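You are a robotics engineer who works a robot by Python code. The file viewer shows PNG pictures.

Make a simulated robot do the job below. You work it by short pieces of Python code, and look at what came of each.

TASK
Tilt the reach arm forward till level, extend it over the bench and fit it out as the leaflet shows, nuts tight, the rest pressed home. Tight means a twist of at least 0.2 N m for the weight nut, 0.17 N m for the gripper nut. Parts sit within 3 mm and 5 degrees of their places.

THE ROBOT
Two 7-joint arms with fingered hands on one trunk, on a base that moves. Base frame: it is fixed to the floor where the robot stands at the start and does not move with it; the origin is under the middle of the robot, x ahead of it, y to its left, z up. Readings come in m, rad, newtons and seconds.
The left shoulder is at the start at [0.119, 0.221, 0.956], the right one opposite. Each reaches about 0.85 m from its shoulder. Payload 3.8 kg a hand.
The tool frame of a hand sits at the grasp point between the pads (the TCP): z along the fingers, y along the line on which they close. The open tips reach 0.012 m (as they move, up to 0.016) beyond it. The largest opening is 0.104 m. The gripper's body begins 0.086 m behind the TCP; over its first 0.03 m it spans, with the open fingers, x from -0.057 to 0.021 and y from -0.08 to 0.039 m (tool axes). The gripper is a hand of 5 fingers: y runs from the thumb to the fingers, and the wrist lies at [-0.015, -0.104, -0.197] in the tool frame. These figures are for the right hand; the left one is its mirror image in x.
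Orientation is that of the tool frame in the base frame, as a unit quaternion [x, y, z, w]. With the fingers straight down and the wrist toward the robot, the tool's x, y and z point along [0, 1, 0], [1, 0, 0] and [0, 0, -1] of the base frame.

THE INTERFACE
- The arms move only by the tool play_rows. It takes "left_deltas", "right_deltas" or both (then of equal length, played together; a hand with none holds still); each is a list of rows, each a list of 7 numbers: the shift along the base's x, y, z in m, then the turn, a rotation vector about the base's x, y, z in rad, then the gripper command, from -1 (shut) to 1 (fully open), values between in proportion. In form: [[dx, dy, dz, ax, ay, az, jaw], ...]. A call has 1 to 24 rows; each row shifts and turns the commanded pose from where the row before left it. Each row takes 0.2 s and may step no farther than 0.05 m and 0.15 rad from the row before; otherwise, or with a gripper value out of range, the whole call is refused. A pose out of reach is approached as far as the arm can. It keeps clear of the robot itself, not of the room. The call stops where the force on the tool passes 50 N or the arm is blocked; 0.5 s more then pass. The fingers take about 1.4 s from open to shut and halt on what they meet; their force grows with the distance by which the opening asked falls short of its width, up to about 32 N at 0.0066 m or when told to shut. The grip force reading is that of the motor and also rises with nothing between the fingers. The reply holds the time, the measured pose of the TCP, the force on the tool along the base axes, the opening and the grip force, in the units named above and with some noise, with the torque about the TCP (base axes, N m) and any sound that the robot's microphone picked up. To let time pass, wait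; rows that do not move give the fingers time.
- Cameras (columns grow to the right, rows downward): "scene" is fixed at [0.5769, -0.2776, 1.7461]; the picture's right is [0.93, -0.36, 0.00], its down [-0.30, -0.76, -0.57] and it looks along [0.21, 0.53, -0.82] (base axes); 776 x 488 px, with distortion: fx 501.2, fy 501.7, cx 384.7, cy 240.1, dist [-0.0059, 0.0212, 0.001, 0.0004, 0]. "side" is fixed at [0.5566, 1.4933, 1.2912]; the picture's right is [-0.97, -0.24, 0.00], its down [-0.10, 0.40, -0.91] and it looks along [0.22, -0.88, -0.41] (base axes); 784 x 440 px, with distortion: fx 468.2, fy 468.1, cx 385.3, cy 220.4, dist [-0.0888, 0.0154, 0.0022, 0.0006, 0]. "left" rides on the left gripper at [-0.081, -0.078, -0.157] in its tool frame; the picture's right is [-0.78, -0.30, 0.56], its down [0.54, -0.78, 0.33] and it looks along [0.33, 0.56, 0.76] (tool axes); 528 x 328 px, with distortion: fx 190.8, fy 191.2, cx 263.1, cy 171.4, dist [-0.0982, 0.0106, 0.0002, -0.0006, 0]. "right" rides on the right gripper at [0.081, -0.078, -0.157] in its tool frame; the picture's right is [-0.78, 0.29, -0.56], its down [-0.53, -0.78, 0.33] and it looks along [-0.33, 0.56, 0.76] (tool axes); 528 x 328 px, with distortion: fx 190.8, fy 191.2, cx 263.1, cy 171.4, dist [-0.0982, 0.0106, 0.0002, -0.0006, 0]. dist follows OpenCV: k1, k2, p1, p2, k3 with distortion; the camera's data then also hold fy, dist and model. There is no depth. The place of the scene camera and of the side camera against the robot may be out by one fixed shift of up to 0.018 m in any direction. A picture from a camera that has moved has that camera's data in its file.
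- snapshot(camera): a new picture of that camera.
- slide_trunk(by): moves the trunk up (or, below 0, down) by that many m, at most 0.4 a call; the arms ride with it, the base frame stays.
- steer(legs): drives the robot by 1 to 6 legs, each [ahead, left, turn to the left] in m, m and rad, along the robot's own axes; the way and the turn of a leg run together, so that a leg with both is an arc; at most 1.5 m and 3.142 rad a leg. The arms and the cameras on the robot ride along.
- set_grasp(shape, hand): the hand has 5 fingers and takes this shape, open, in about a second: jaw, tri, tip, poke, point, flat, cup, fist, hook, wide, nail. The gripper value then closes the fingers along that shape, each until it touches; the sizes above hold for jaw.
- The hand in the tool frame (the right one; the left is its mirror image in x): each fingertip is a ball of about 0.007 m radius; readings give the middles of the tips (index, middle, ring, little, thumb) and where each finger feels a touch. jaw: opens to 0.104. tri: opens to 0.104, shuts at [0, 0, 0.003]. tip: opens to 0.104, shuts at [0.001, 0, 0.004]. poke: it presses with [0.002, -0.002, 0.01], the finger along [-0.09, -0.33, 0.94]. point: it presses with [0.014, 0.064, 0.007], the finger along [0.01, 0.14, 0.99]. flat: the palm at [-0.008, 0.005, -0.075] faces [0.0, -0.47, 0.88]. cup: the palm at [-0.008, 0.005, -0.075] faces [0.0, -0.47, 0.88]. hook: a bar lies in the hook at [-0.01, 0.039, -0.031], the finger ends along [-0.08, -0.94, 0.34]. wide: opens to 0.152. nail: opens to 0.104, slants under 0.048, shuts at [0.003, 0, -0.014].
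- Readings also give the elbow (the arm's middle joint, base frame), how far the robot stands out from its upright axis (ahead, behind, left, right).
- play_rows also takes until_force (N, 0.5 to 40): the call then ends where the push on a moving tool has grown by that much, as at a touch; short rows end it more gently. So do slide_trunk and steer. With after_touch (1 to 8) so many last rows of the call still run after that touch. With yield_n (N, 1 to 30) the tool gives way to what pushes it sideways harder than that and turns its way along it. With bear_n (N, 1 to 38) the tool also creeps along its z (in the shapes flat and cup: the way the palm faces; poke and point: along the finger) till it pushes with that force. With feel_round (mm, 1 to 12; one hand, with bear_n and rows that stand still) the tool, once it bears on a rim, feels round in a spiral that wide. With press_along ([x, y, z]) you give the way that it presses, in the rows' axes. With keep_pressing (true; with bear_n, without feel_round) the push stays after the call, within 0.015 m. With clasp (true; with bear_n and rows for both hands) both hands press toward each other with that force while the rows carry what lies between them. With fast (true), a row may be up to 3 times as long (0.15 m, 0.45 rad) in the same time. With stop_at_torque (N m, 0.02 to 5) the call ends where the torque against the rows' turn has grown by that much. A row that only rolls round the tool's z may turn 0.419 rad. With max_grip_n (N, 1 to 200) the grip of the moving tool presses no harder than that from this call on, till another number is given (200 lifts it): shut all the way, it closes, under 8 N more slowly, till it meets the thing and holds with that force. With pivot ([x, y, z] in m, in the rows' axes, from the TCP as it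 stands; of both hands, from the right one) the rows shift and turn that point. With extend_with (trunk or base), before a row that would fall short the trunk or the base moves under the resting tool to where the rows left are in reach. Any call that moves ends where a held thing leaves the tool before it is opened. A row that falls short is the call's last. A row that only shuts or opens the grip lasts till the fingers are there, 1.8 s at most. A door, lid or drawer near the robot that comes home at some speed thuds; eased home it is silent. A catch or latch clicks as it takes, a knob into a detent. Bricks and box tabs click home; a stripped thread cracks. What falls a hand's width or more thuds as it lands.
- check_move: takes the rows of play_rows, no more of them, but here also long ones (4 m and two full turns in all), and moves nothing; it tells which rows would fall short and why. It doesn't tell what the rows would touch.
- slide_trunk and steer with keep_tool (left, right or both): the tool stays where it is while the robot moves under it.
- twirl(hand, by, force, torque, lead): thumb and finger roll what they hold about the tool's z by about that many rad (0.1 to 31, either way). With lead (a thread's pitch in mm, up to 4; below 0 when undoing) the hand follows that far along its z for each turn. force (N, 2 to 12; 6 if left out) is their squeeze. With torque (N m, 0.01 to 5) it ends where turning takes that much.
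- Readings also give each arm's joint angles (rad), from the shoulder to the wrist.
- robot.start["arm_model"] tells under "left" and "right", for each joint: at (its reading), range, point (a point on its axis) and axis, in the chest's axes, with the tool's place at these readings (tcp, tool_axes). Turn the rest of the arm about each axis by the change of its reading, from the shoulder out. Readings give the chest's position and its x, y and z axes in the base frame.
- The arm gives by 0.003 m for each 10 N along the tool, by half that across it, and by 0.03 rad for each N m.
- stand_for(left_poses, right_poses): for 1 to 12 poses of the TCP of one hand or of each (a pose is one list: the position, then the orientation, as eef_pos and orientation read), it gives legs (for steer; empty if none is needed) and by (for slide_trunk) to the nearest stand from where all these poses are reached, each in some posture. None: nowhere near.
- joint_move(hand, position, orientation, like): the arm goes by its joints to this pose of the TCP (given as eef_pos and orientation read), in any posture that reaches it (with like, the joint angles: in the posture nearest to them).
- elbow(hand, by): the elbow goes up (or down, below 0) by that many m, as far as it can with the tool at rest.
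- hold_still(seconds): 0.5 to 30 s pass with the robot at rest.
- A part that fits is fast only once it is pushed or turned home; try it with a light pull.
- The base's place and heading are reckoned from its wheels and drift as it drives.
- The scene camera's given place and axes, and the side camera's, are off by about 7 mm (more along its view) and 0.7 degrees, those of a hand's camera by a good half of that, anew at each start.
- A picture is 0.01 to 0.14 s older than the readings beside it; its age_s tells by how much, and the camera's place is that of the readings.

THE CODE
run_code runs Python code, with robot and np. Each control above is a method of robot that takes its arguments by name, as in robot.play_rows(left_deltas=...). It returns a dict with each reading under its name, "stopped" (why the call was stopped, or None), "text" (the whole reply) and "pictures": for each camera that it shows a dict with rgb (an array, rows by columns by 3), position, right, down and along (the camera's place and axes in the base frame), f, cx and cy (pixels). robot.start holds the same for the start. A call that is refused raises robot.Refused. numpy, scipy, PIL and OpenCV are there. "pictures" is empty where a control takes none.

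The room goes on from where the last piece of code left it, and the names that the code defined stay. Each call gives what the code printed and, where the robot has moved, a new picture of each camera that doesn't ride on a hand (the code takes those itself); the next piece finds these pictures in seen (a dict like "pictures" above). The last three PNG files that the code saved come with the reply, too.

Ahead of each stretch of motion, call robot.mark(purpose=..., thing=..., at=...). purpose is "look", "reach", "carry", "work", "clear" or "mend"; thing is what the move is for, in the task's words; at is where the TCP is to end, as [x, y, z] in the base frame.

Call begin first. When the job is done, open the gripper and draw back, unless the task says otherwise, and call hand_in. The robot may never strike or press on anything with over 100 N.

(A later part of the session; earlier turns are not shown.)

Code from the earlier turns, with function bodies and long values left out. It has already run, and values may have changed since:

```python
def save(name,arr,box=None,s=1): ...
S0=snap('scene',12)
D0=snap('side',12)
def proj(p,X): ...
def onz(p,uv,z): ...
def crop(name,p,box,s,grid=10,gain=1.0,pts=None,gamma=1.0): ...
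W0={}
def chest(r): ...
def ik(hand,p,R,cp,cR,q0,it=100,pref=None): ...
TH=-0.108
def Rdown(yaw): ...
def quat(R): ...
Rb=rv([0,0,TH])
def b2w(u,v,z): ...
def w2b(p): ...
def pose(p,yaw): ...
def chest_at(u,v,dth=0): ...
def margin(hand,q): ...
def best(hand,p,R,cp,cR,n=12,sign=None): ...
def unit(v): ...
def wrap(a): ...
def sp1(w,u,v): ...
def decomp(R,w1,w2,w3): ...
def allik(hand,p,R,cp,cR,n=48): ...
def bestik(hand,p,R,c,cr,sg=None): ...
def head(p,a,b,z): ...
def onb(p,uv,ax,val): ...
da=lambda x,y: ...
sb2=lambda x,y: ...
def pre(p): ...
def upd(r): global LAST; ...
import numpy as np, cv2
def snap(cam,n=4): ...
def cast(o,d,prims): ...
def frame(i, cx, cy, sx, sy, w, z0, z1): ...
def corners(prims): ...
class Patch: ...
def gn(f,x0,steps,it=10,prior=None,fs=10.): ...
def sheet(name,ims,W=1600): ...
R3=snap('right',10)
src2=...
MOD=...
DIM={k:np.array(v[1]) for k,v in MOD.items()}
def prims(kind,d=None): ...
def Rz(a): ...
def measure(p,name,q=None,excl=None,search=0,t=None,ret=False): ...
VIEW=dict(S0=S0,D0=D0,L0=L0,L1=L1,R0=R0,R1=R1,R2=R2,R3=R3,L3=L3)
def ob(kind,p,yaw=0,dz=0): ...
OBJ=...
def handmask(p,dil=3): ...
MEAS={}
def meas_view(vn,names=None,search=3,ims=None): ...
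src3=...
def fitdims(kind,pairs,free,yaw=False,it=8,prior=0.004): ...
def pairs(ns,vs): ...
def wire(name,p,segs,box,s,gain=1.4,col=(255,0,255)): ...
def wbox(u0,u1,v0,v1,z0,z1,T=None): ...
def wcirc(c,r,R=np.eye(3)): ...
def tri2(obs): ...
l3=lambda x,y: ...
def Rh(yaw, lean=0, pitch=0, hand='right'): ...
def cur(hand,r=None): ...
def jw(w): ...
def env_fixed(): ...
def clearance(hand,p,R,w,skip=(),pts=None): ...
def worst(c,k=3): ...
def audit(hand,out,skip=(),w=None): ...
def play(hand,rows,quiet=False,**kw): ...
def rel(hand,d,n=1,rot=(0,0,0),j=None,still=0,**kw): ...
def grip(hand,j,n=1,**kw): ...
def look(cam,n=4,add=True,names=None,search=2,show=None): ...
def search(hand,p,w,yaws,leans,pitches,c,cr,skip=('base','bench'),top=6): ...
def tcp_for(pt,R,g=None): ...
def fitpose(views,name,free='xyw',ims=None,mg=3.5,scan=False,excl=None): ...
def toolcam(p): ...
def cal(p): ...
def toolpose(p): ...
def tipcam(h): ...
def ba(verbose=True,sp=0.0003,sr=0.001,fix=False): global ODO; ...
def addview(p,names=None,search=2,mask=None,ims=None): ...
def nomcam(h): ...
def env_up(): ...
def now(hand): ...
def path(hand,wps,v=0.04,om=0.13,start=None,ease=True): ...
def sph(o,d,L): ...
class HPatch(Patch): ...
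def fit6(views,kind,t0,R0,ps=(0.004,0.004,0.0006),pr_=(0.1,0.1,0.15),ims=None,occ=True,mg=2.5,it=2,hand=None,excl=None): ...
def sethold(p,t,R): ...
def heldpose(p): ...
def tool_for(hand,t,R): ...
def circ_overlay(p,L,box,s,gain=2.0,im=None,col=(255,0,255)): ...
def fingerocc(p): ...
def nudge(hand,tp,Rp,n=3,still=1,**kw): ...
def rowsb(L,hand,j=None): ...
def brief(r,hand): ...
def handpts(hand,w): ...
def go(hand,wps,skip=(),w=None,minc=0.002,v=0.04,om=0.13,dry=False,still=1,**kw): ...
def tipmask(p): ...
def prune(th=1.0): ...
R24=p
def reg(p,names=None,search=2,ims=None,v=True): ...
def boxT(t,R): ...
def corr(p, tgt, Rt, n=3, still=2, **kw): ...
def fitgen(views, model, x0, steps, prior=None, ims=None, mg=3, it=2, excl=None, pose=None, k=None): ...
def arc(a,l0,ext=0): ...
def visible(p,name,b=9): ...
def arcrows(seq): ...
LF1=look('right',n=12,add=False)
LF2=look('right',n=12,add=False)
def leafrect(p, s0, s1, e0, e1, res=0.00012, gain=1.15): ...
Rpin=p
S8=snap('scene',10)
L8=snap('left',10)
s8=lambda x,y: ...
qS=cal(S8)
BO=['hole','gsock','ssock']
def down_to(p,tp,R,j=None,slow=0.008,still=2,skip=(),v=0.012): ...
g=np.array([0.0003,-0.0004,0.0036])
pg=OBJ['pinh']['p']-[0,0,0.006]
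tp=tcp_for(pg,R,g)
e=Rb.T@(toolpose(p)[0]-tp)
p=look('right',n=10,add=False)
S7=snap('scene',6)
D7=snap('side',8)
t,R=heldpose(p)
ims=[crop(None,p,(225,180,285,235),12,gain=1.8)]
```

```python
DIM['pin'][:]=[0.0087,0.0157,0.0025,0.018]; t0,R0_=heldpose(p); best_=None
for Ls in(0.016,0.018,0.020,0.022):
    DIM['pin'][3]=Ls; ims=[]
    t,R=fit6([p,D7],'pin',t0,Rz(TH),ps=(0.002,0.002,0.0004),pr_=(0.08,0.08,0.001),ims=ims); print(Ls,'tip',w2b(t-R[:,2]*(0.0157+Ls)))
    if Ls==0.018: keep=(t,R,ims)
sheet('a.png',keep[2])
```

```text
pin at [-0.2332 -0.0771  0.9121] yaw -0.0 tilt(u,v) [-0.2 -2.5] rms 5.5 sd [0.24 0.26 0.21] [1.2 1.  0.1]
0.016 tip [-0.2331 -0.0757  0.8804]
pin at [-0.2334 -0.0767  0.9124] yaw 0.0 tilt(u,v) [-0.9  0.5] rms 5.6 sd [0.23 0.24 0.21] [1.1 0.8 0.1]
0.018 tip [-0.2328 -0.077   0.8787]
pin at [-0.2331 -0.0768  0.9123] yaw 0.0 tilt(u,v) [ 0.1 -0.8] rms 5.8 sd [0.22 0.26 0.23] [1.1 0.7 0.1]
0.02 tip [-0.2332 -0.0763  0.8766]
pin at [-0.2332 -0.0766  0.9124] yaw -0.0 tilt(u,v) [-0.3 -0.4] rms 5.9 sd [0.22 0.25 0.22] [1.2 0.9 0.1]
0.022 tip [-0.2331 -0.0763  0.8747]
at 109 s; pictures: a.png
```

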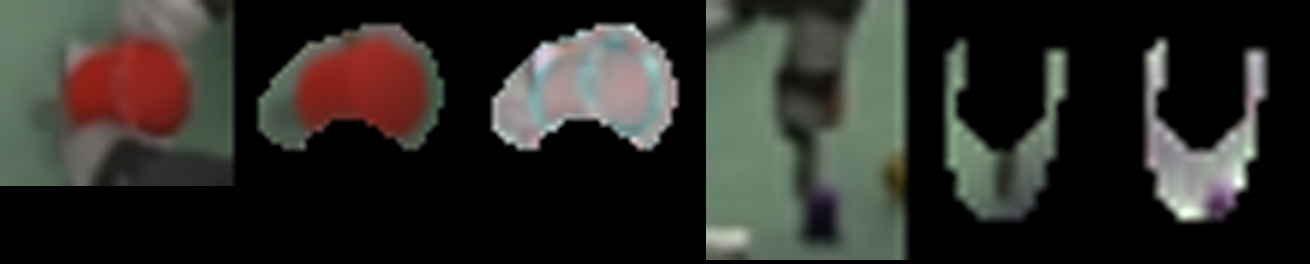

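```python
DIM['pin'][3]=0.0195; t,R=fit6([p,D7],'pin',t0,Rz(TH),ps=(0.002,0.002,0.0004),pr_=(0.05,0.05,0.001)); sethold(p,t,R)
LP=0.0157+0.0195; Rt=Rz(TH+np.radians(-15)); ps_=OBJ['hole']['p']+[0,0,LP+0.005]; tp,Rp=tool_for('right',ps_,Rt); t0,_=toolpose(p)
r=go('right',[(t0+Rb@[0.06,-0.01,0.065],None),(tp+Rb@[-0.02,0,0.016],Rp),(tp+[0,0,0.006],Rp,None,0.012),(tp,Rp,None,0.006)],w=0.017,still=2)
p=look('right',n=10,add=False); ims=[]; reg(p,['gsock','ssock','weight1','sw2','pink','yellow','greynut','green','spacer1'],ims=ims); S7=snap('scene',6); D7=snap('side',8)
t,R=heldpose(p); print('tip-hole',w2b(t-R[:,2]*LP)-w2b(OBJ['hole']['p']))
sg=wcirc(OBJ['hole']['p'],0.008)+wcirc(OBJ['hole']['p'],0.003)+wcirc(t-R[:,2]*LP,0.0025,R)+wcirc(t,0.0088,R)
ims+=[crop(None,p,(225,180,285,235),12,gain=1.5),wire(None,p,sg,(225,180,285,235),12,gain=1.5)]
for v in (S7,D7):
    u=proj(cal(v),t); ims.append(crop(None,v,(u[0]-15,u[1]-12,u[0]+15,u[1]+20),13,gain=1.6,pts=[u,proj(cal(v),t-R[:,2]*LP)]))
sheet('a.png',ims)
```

```text
pin at [-0.2335 -0.0768  0.9125] yaw 0.0 tilt(u,v) [-1.3  0.2] rms 5.8 sd [0.24 0.24 0.23] [1.  0.9 0.1]
in tool [-0.0005  0.0013 -0.002 ]
rows 11 clear [('boom', 19.4), ('ram', 30.4), ('studs', 79.1), ('tower', 83.5)] ik [0.18, 0.48, 0.83, 0.81, 0.82]
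right t 112.1  | b [-0.0053 -0.1212  0.9641] yaw 84.8 z [ 0.072  0.003 -0.997] F [0.  0.  0.1] Fm [0.4 0.1 0.1] T [ 0.02 -0.01 -0.03] w 0.0141 g 14.3 tips [[1.8, 12.6, 3.8], [-0.3, -13.9, 1.5]] elb [-0.28 -0.37  1.03] q [ 1.2   0.63 -0.71  1.5   1.53 -1.53 -0.83]
   > right_touch: [[0.001, 0.0092, 0.0036], -, -, -, [0.0019, -0.0094, 0.0027]]
R47 dp [ 0.3 -0.2 -0.   0.2 -0.2 -0.1] [('gsock', 0.04), ('ssock', 0.03), ('weight1', 0.23), ('sw2', 0.11), ('pink', 0.12), ('yellow', 0.03), ('greynut', 0.08), ('green', 0.08), ('spacer1', 0.16)] dropped []
tip-hole [ 0.0005 -0.0011  0.0053]
at 112 s; pictures: scene, side, a.png
```

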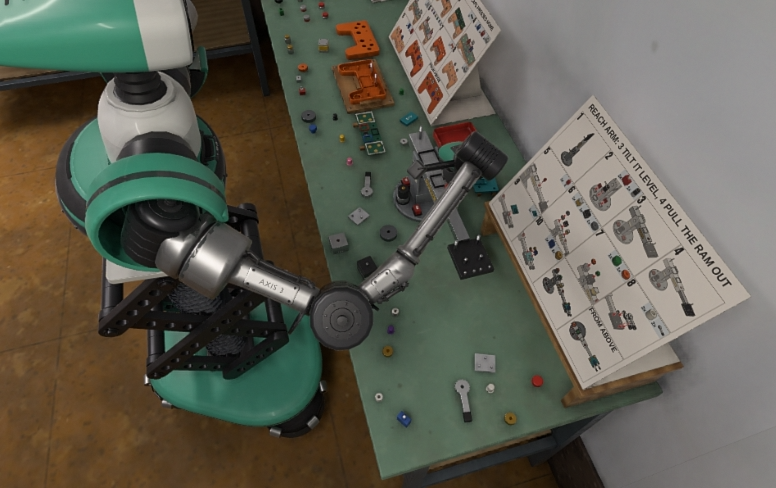

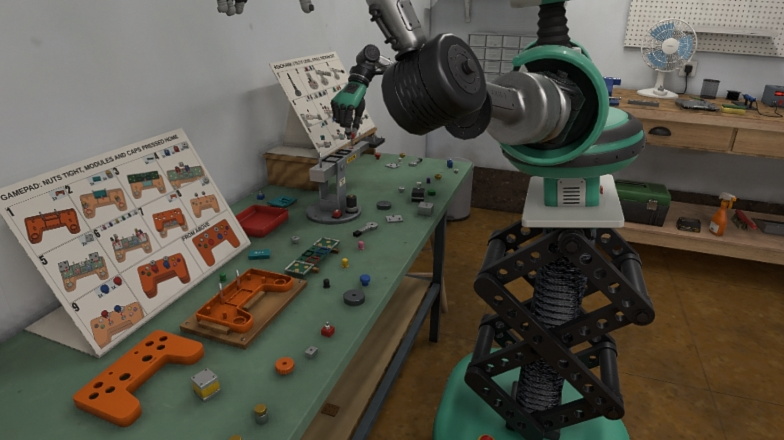

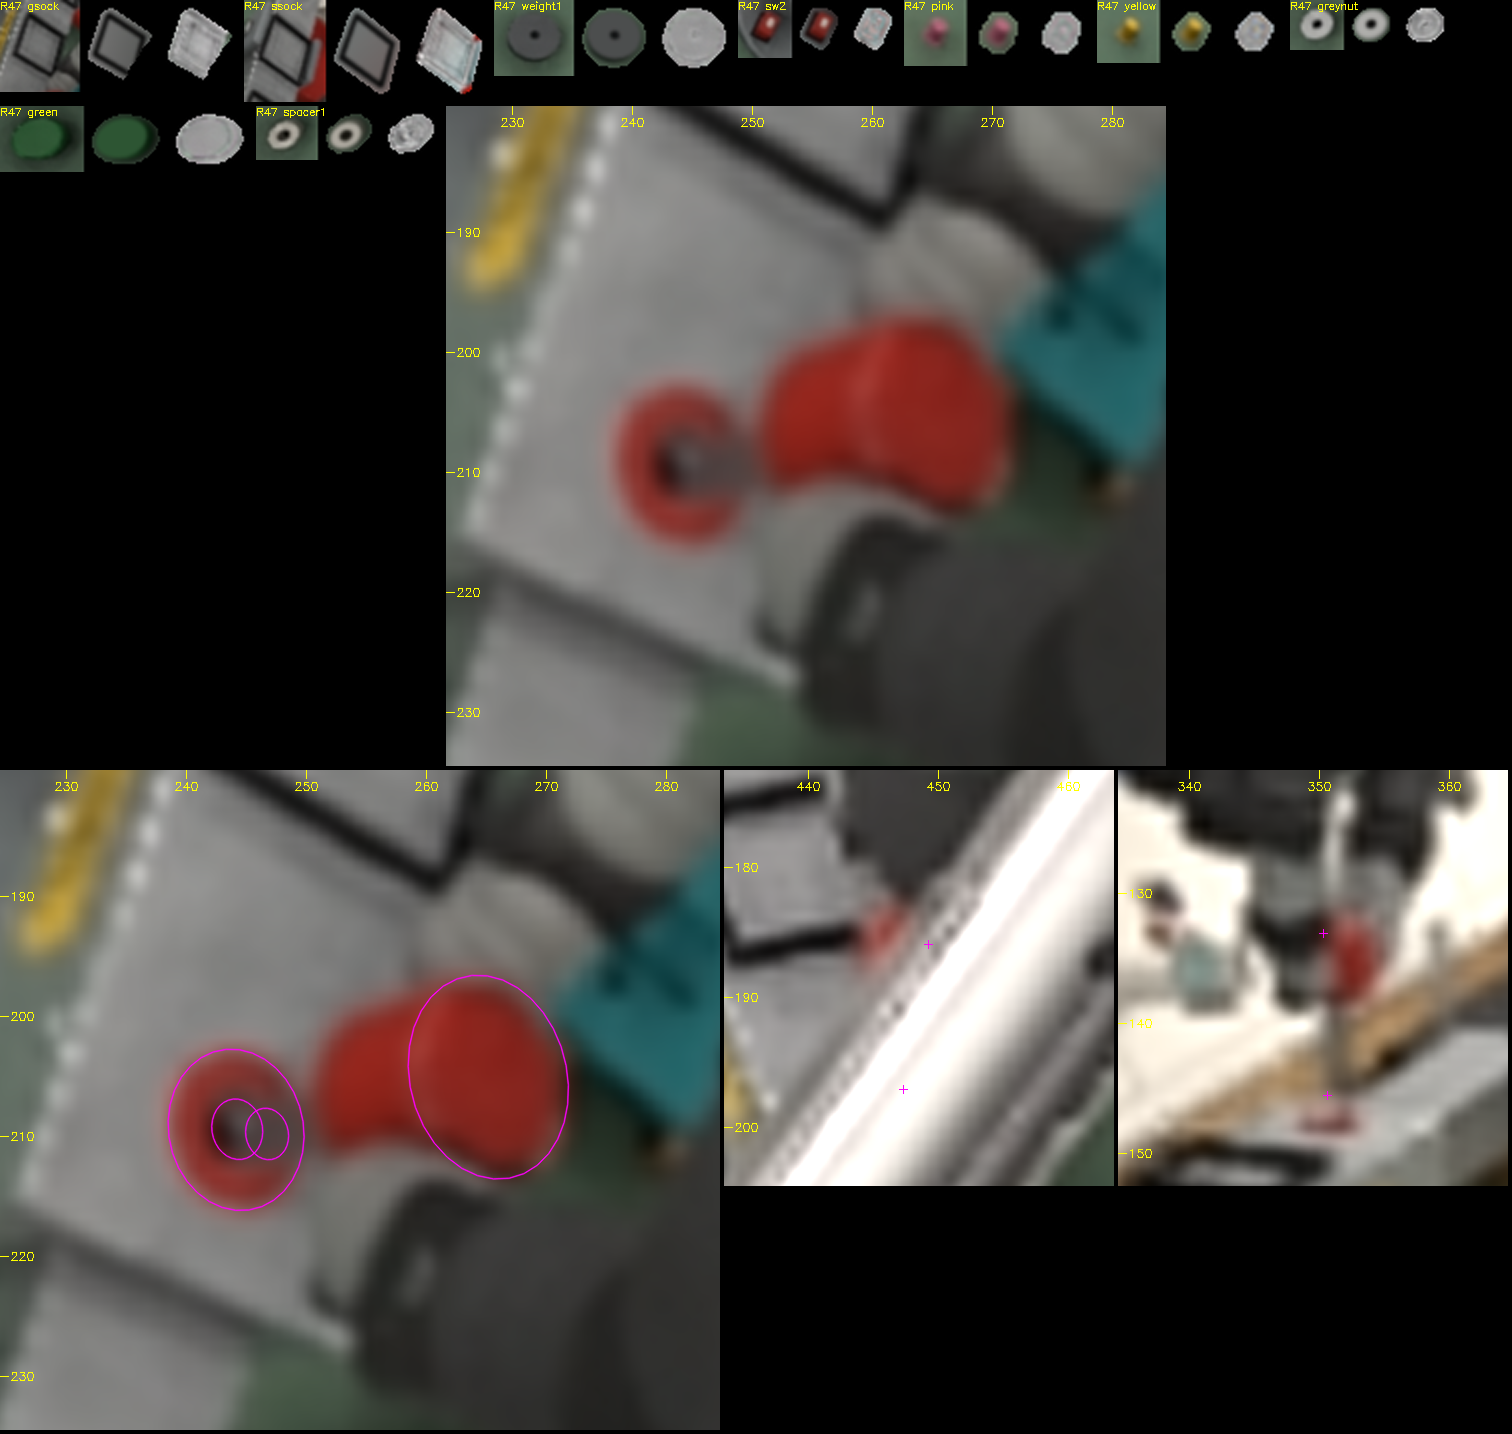

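```python
D7=snap('side',16); ims=[]
print(proj(cal(D7),OBJ['hole']['p']),measure(D7,'hole')[0],measure(D7,'gsock')[0],proj(cal(D7),OBJ['gsock']['p']))
t1,R1_=fit6([p],'pin',t,R,ps=(0.002,0.002,0.002),pr_=(0.05,0.05,0.001),ims=ims)
sg=wcirc(OBJ['hole']['p'],0.008)+wcirc(t-R[:,2]*LP,0.0025,R)+wcirc(t,0.0088,R)+wcirc(t-R[:,2]*0.0157,0.0088,R)
ims+=[crop(None,D7,(340,128,362,154),26,gain=1.5),wire(None,D7,sg,(340,128,362,154),26,gain=1.5)]
sheet('a.png',ims)
```

```text
[350.6829 147.5056] [351.2445 147.6186] [342.8611 150.8664] [342.9097 150.8071]
pin at [-0.0011 -0.1214  0.9661] yaw -15.8 tilt(u,v) [11.7  4.8] rms 5.4 sd [0.31 0.23 0.31] [0.9 1.3 0.1]
at 112 s; pictures: a.png
```

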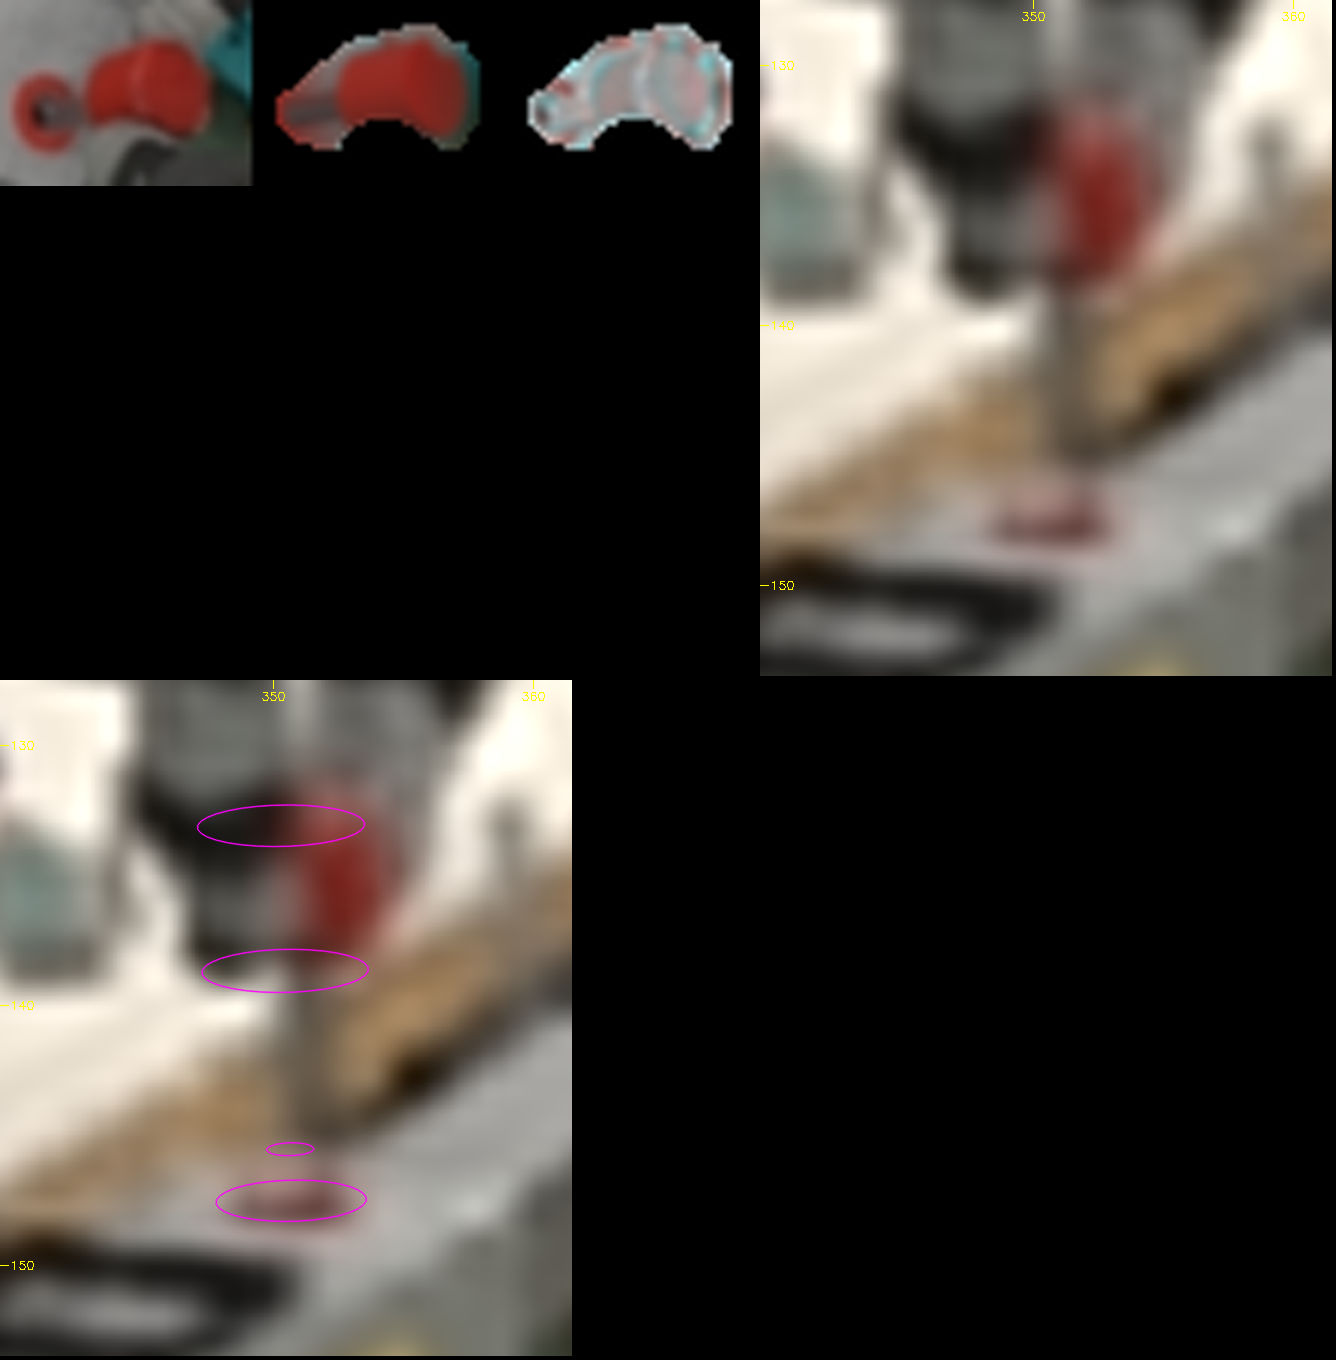

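```python
robot.mark(purpose="work",thing="press the red lock pin home",at=(cur('right')[0]-[0,0,0.025]).tolist())
r=play('right',rowsb([[0.0008,0.0013,-0.001],[0,0,-0.001]]+[[0,0,-0.001]]*7+[[0,0,-0.002]]*10,'right'),until_force=2.5)
p=look('right',n=10,add=False); ims=[]; reg(p,['gsock','ssock','weight1','sw2','pink','yellow','greynut','green','spacer1'])
t,R=heldpose(p); print('tip-hole',w2b(t-R[:,2]*LP)-w2b(OBJ['hole']['p']))
crop('a.png',p,(225,180,285,235),14,gain=1.5)
```

```text
right t 114.4 STOP stopped in row 9 (right hand): the force on the tool changed by as much as was asked; the  | b [-0.0047 -0.1219  0.9572] yaw 84.8 z [ 0.072  0.003 -0.997] F [ 0.4 -0.7  1.1]  T [-0.03  0.01 -0.01] w 0.0148 g 13.8 tips [[1.8, 12.6, 3.8], [1.4, -13.7, 1.9]] elb [-0.28 -0.37  1.03] q [ 1.2   0.64 -0.74  1.5   1.54 -1.51 -0.84]
   > right_touch: [[0.0012, 0.0094, 0.0038], -, -, -, [0.0015, -0.0084, 0.0016]]
R48 dp [-0.2 -0.4 -0.1 -0.4  0.3 -1.3] [('gsock', 0.03), ('ssock', 0.04), ('weight1', 0.09), ('sw2', 0.11), ('pink', 0.15), ('yellow', 0.18), ('greynut', 0.09), ('green', 0.07), ('spacer1', 0.1)] dropped []
tip-hole [ 0.0009 -0.0007 -0.0009]
at 114 s; pictures: scene, side, a.png
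```

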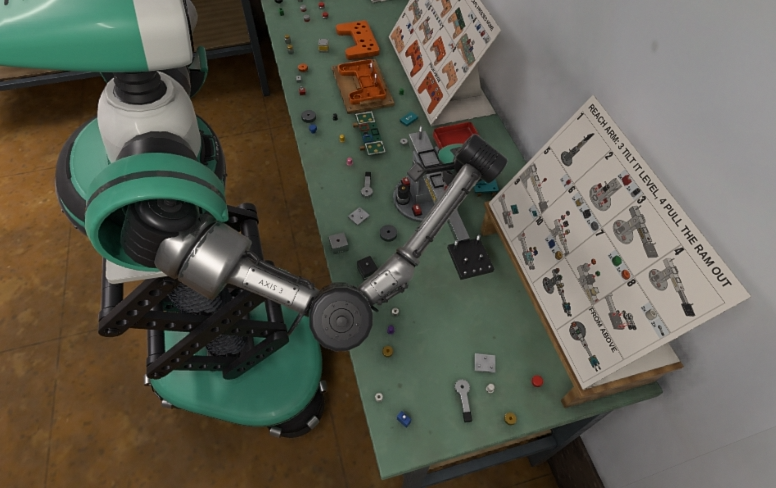

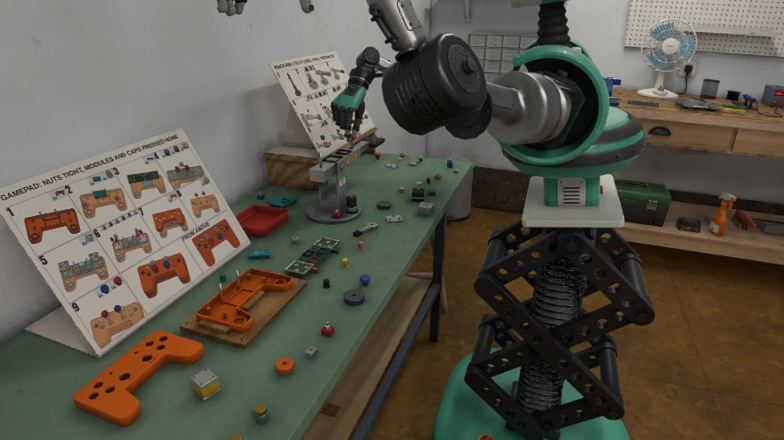

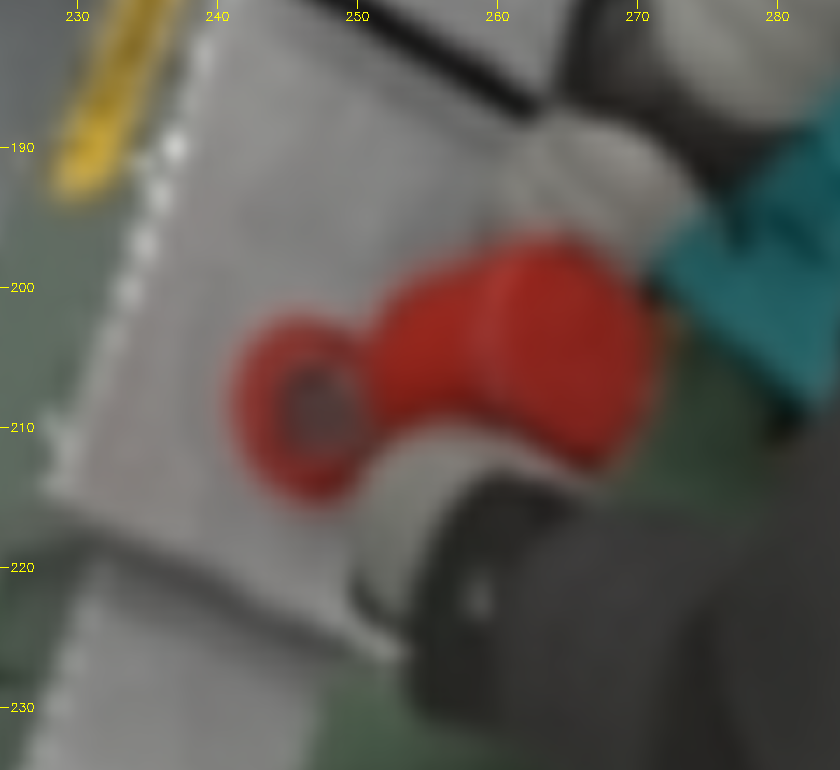

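```python
r=play('right',rowsb([[0,0,0]]*3,'right'),bear_n=6,feel_round=2,press_along=[0,0,-1])
p=look('right',n=6,add=False); ims=[]; reg(p,['gsock','ssock','weight1','sw2','pink','yellow','greynut','green','spacer1'])
t,R=heldpose(p); print('head bottom-hole',w2b(t-R[:,2]*0.0157)-w2b(OBJ['hole']['p']))
crop('a.png',p,(225,180,285,235),14,gain=1.5)
```

```text
right t 120.3 STOP stopped in row 3 (right hand): it sank and bears again, or is held from two sides; the com | b [-0.0041 -0.1208  0.9356] yaw 84.8 z [ 0.068  0.044 -0.997] F [-0.6  0.   2.1] Fm [-0.1  0.3  2.4] T [0.01 0.02 0.03] w 0.0135 g 14.3 tips [[1.1, 11.9, 3.6], [0.8, -15.3, 3.0]] elb [-0.29 -0.38  1.02] q [ 1.14  0.65 -0.72  1.49  1.55 -1.46 -0.88]
   > right_touch: [[0.0019, 0.0091, 0.0046], -, -, -, [-0.0002, -0.0097, 0.0029]]
   > the right tool went since the first touch: [0.0014, 0.0008, -0.0202]
R49 dp [ 0.9 -0.6  0.3  0.1 -0.2  0.2] [('ssock', 0.16), ('weight1', 0.31), ('sw2', 0.19), ('pink', 0.14), ('yellow', 0.2), ('greynut', 0.07), ('spacer1', 0.07)] dropped []
head bottom-hole [ 0.0016  0.0011 -0.0019]
at 120 s; pictures: scene, side, a.png
```

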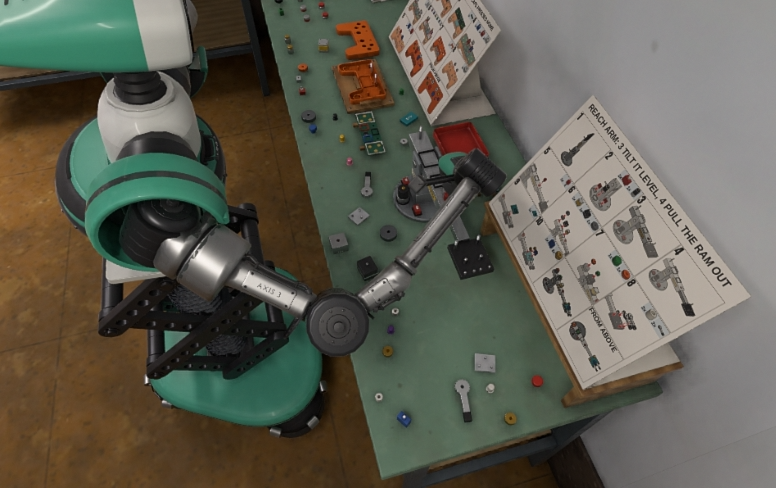

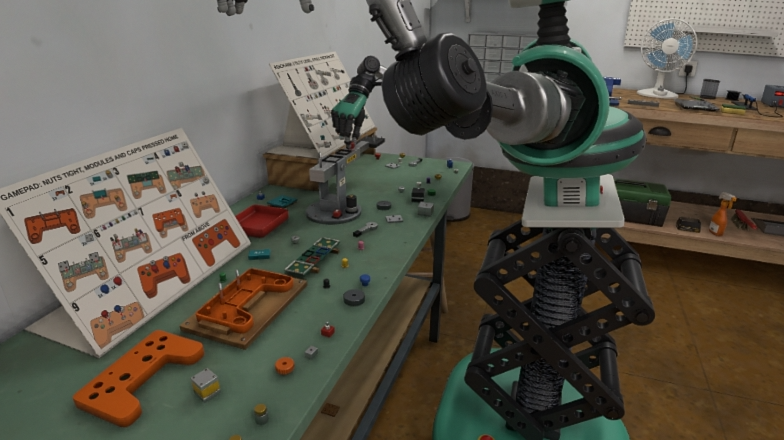

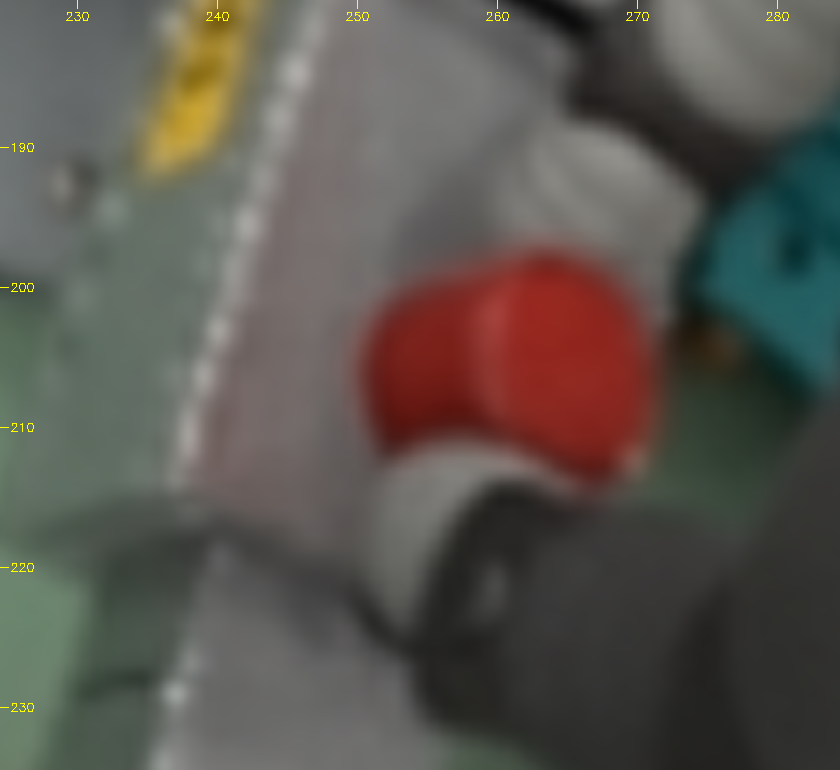

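```python
r=play('right',rowsb([[0,0,-0.0007]]*10,'right'),until_force=10)
```

```text
right t 122.9 STOP stopped in row 10 (right hand): the force on the tool changed by as much as was asked; the | b [-0.0028 -0.1214  0.937 ] yaw 84.8 z [ 0.068  0.044 -0.997] F [-0.9 -0.7  1.2]  T [ 0.01 -0.05  0.03] w 0.0138 g 13.7 tips [[1.1, 11.9, 3.6], [0.5, -14.9, 1.7]] elb [-0.29 -0.37  1.02] q [ 1.14  0.64 -0.72  1.49  1.55 -1.47 -0.88]
   > right_touch: [[0.0014, 0.0081, 0.0041], -, -, -, [0.0, -0.0097, 0.0031]]
at 123 s; pictures: scene, side
```

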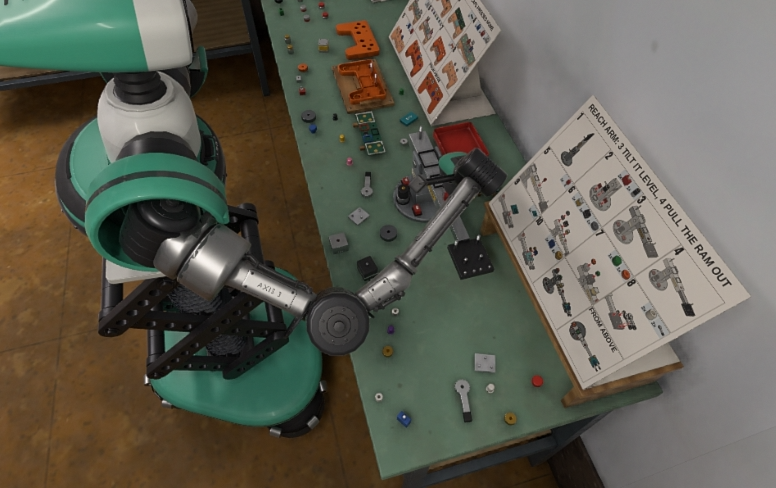

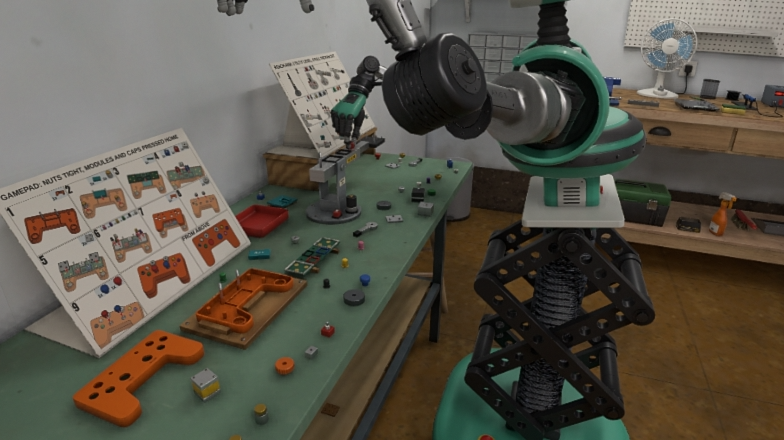

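```python
r=play('right',rowsb([[0,0,0.0013]]*3+[[0,0,0]]*3,'right'))
p=look('right',n=6,add=False); ims=[]; reg(p,['ssock','weight1','sw2','pink','yellow','greynut','green','spacer1'])
t,R=heldpose(p); print('head bottom-hole',w2b(t-R[:,2]*0.0157)-w2b(OBJ['hole']['p']))
crop('a.png',p,(225,180,285,235),14,gain=1.5)
```

```text
right t 124.2  | b [-0.0029 -0.1201  0.9402] yaw 84.8 z [ 0.068  0.044 -0.997] F [-0.1 -0.5 -0.3] Fm [-0.9  0.1 -0.3] T [-0.    0.01 -0.01] w 0.0144 g 14.3 tips [[1.1, 11.9, 3.6], [1.0, -13.9, 1.9]] elb [-0.29 -0.37  1.02] q [ 1.15  0.64 -0.71  1.49  1.55 -1.47 -0.88]
   > right_touch: [[0.0001, 0.0075, 0.0034], -, -, -, [0.0011, -0.0092, 0.0024]]
R50 dp [ 0.1  0.4 -0.4 -0.1  0.1 -0.4] [('ssock', 0.07), ('weight1', 0.19), ('sw2', 0.08), ('pink', 0.06), ('yellow', 0.23), ('greynut', 0.08), ('spacer1', 0.04)] dropped []
head bottom-hole [0.0023 0.0014 0.001 ]
at 124 s; pictures: scene, side, a.png
```

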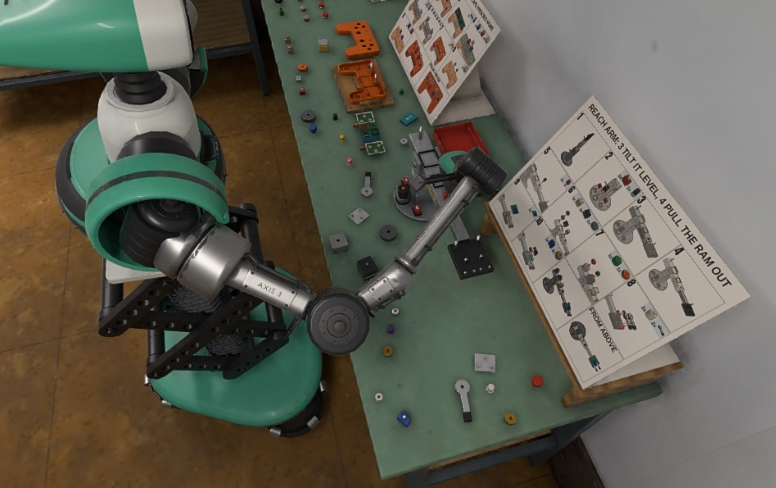

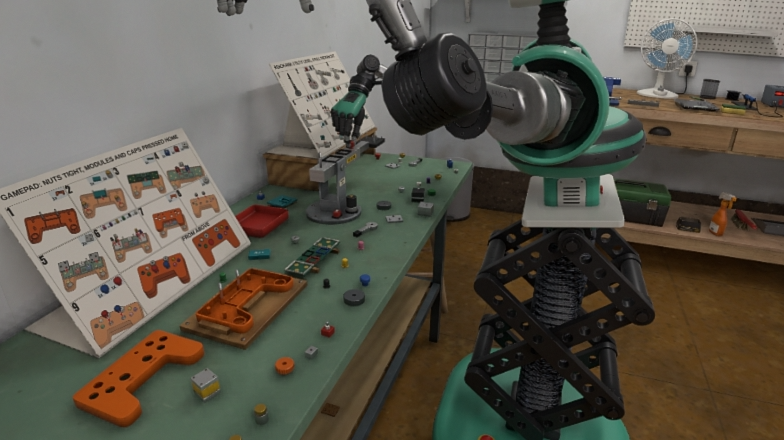

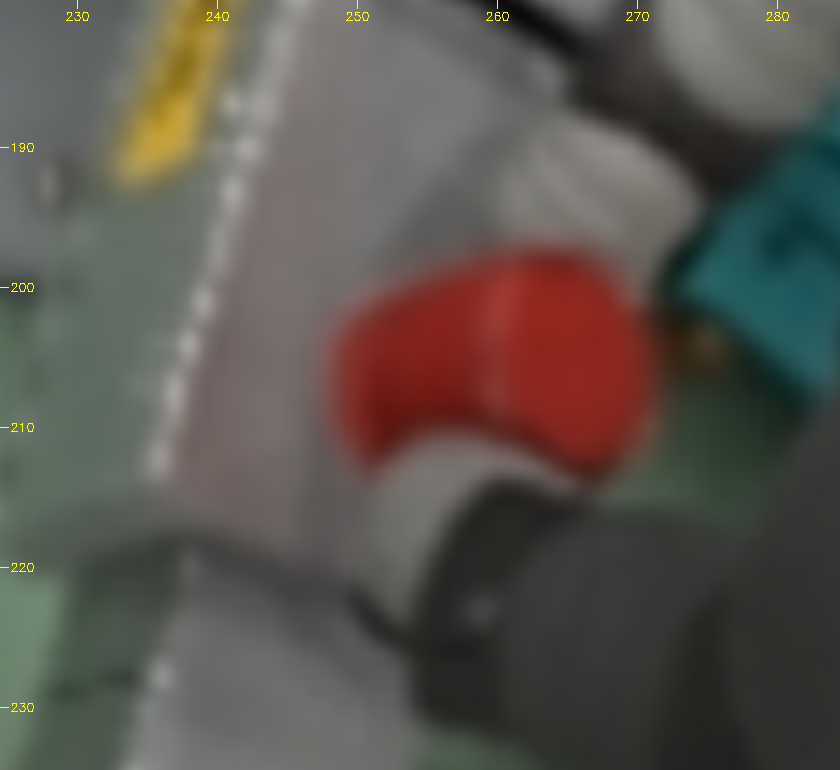

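```python
r=play('right',rowsb([[-0.0004,-0.0003,-0.001]]+[[0,0,-0.001]]*17,'right'),until_force=21,max_grip_n=24)
p=look('right',n=6,add=False); ims=[]; reg(p,['ssock','weight1','sw2','pink','yellow','greynut','green','spacer1'])
t,R=heldpose(p); print('head bottom-hole',w2b(t-R[:,2]*0.0157)-w2b(OBJ['hole']['p']))
D7=snap('side',10)
sheet('a.png',[crop(None,p,(225,180,285,235),14,gain=1.5),crop(None,D7,(340,132,362,156),26,gain=1.5)])
```

```text
right t 128.0 STOP stopped in row 16 (right hand): the force on the tool changed by as much as was asked; the | b [-0.0045 -0.1217  0.9365] yaw 84.7 z [ 0.074  0.044 -0.996] F [ 0.8 -0.2  1.4]  T [-0.01 -0.   -0.03] w 0.0117 g 23.6 tips [[0.8, 12.7, 3.7], [-0.3, -13.3, 2.0]] elb [-0.29 -0.38  1.02] q [ 1.14  0.65 -0.71  1.49  1.54 -1.47 -0.88]
   > right_touch: [[0.0014, 0.0083, 0.0039], -, -, -, [0.0013, -0.0089, 0.0018]]
R51 dp [ 0.1 -0.2  0.2 -0.1 -0.2  0.1] [('ssock', 0.11), ('weight1', 0.14), ('sw2', 0.08), ('pink', 0.08), ('yellow', 0.05), ('greynut', 0.01), ('spacer1', 0.03)] dropped []
head bottom-hole [ 0.0022  0.0004 -0.0019]
at 128 s; pictures: scene, side, a.png
```

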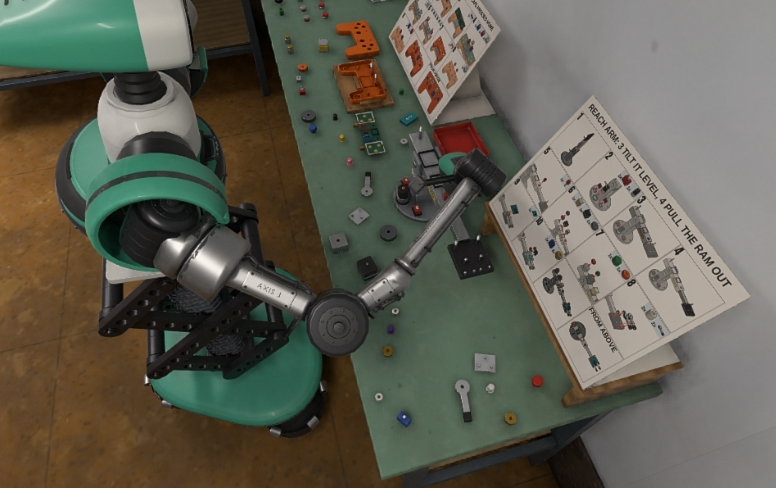

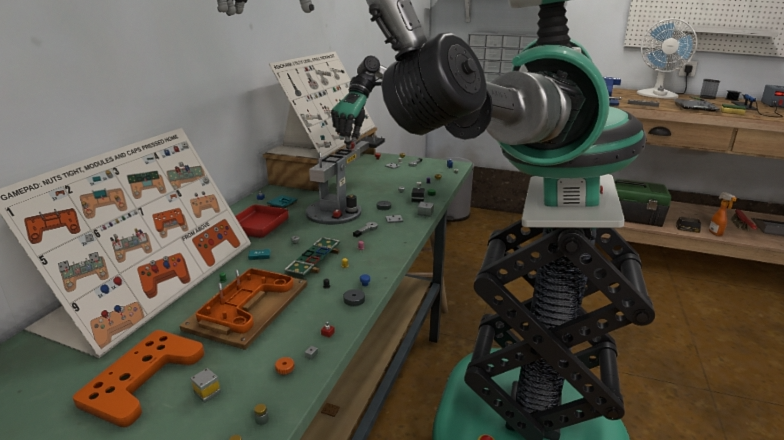

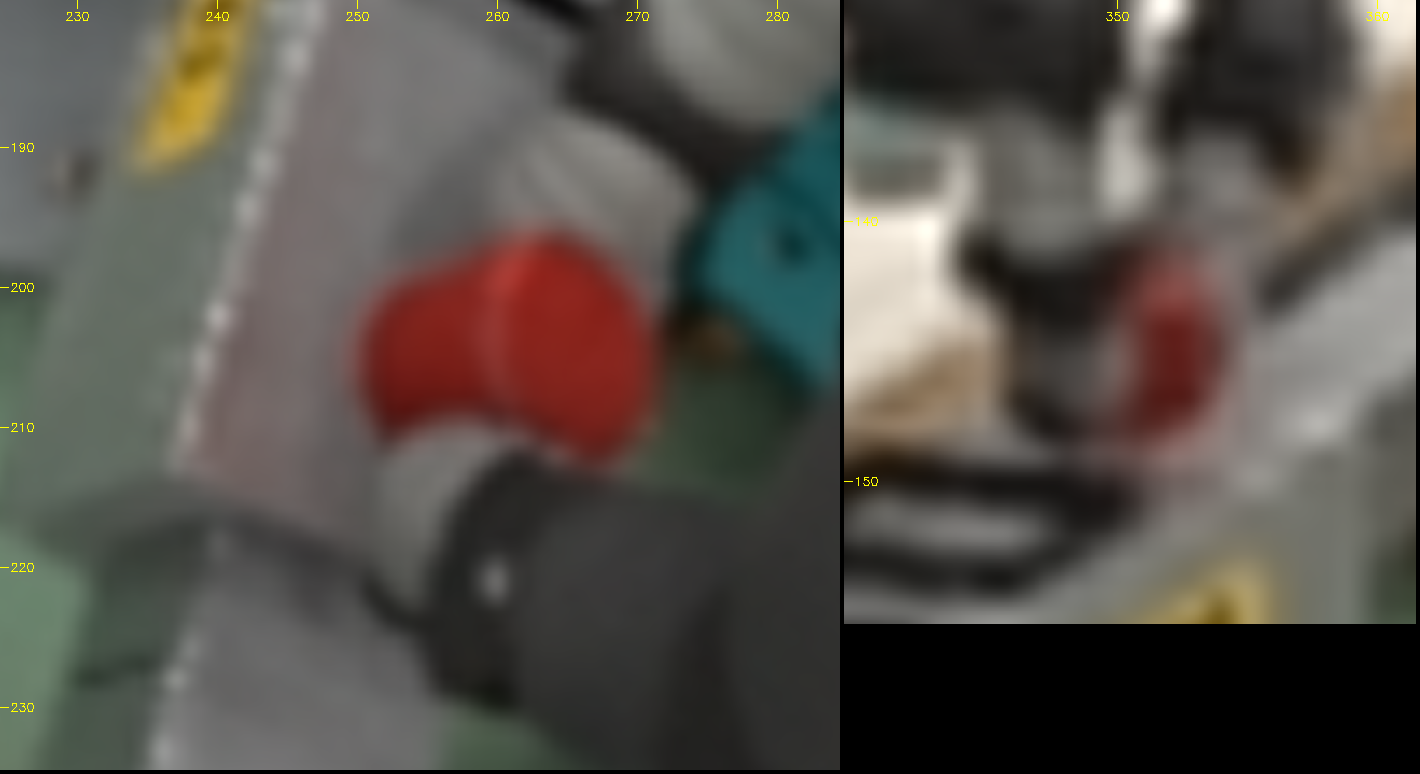

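```python
robot.mark(purpose="clear",thing="red lock pin",at=(cur('right')[0]+[0,0,0.03]).tolist())
r=grip('right',jw(0.032))
OBJ['hole']['gone']=True; OBJ['pin2']=dict(kind='pinhead',p=OBJ['hole']['p']+[0,0,0.0157],yaw=TH,noshadow=True)
for k in [k for k in MEAS if k[1] in('stepper','servo')]: MEAS.pop(k)
R46=VIEW['R46']; R47=VIEW['R47']; b=w2b(OBJ['stepper']['p']); print(b)
ims=[]
def stepM(x): return [('box',0,0,0,x[4],x[5],-x[6],0),('box',3,0,0,x[4]+0.0006,x[5]+0.0006,-x[8]-0.002,-x[8]+0.002),('cyl',1,0,0,0.0025,0,x[7],0,1)]
x=fitgen([R3,Rpin,R46,S0,D0,R24],stepM,[b[0],b[1],b[2],np.radians(88),0.04,0.035,0.024,0.008,0.014],[.0005]*3+[.02]+[.0005]*5,ims=ims,pose=lambda x:(Rz(TH+x[3]),b2w(*x[:3])),it=3,excl=[None]*6)
print(np.degrees(x[3])); XS=x
b=w2b(W0['gearbox'])+[-0.006,0.002,0.003]
def gearM(x): return [('box',0,0,0,x[4],x[5],-0.004,0),('box',1,0,0,x[4]-0.0005,x[5]-0.0005,-x[6]+0.004,-0.004),('box',2,0,0,x[4],x[5],-x[6],-x[6]+0.004)]
x=fitgen([S0,D0],gearM,[b[0],b[1],b[2],np.radians(-20),0.028,0.028,0.028],[.0005]*3+[.02]+[.0005]*3,ims=ims,pose=lambda x:(Rz(TH+x[3]),b2w(*x[:3])),it=3)
print(np.degrees(x[3])); XG=x
sheet('a.png',ims)
```

```text
right t 129.5  | b [-0.0034 -0.1204  0.9361] yaw 84.8 z [ 0.07   0.045 -0.997] F [-0.1 -0.6  0.1] Fm [-0.1 -0.2  1.4] T [ 0.   -0.02  0.  ] w 0.0367 g 0.0 tips [[-0.2, 25.4, 4.1], [-0.7, -25.6, 1.6]] elb [-0.29 -0.38  1.02] q [ 1.13  0.65 -0.71  1.5   1.54 -1.47 -0.88]
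[-0.1867 -0.1638  0.8031]
[-187.9 -162.9  808.8 1759.7   38.5   32.    29.2    6.3   19.7] sd [0.1 0.1 0.1 2.5 0.1 0.1 0.2 0.4 0.2] rms 5.4
100.82486537547703
[-113.9  648.5  809.4 -355.9   29.3   27.7   23.8] sd [0.2 0.2 0.3 8.6 0.3 0.2 0.3] rms 6.2
-20.393291031502486
at 129 s; pictures: scene, side, a.png
```

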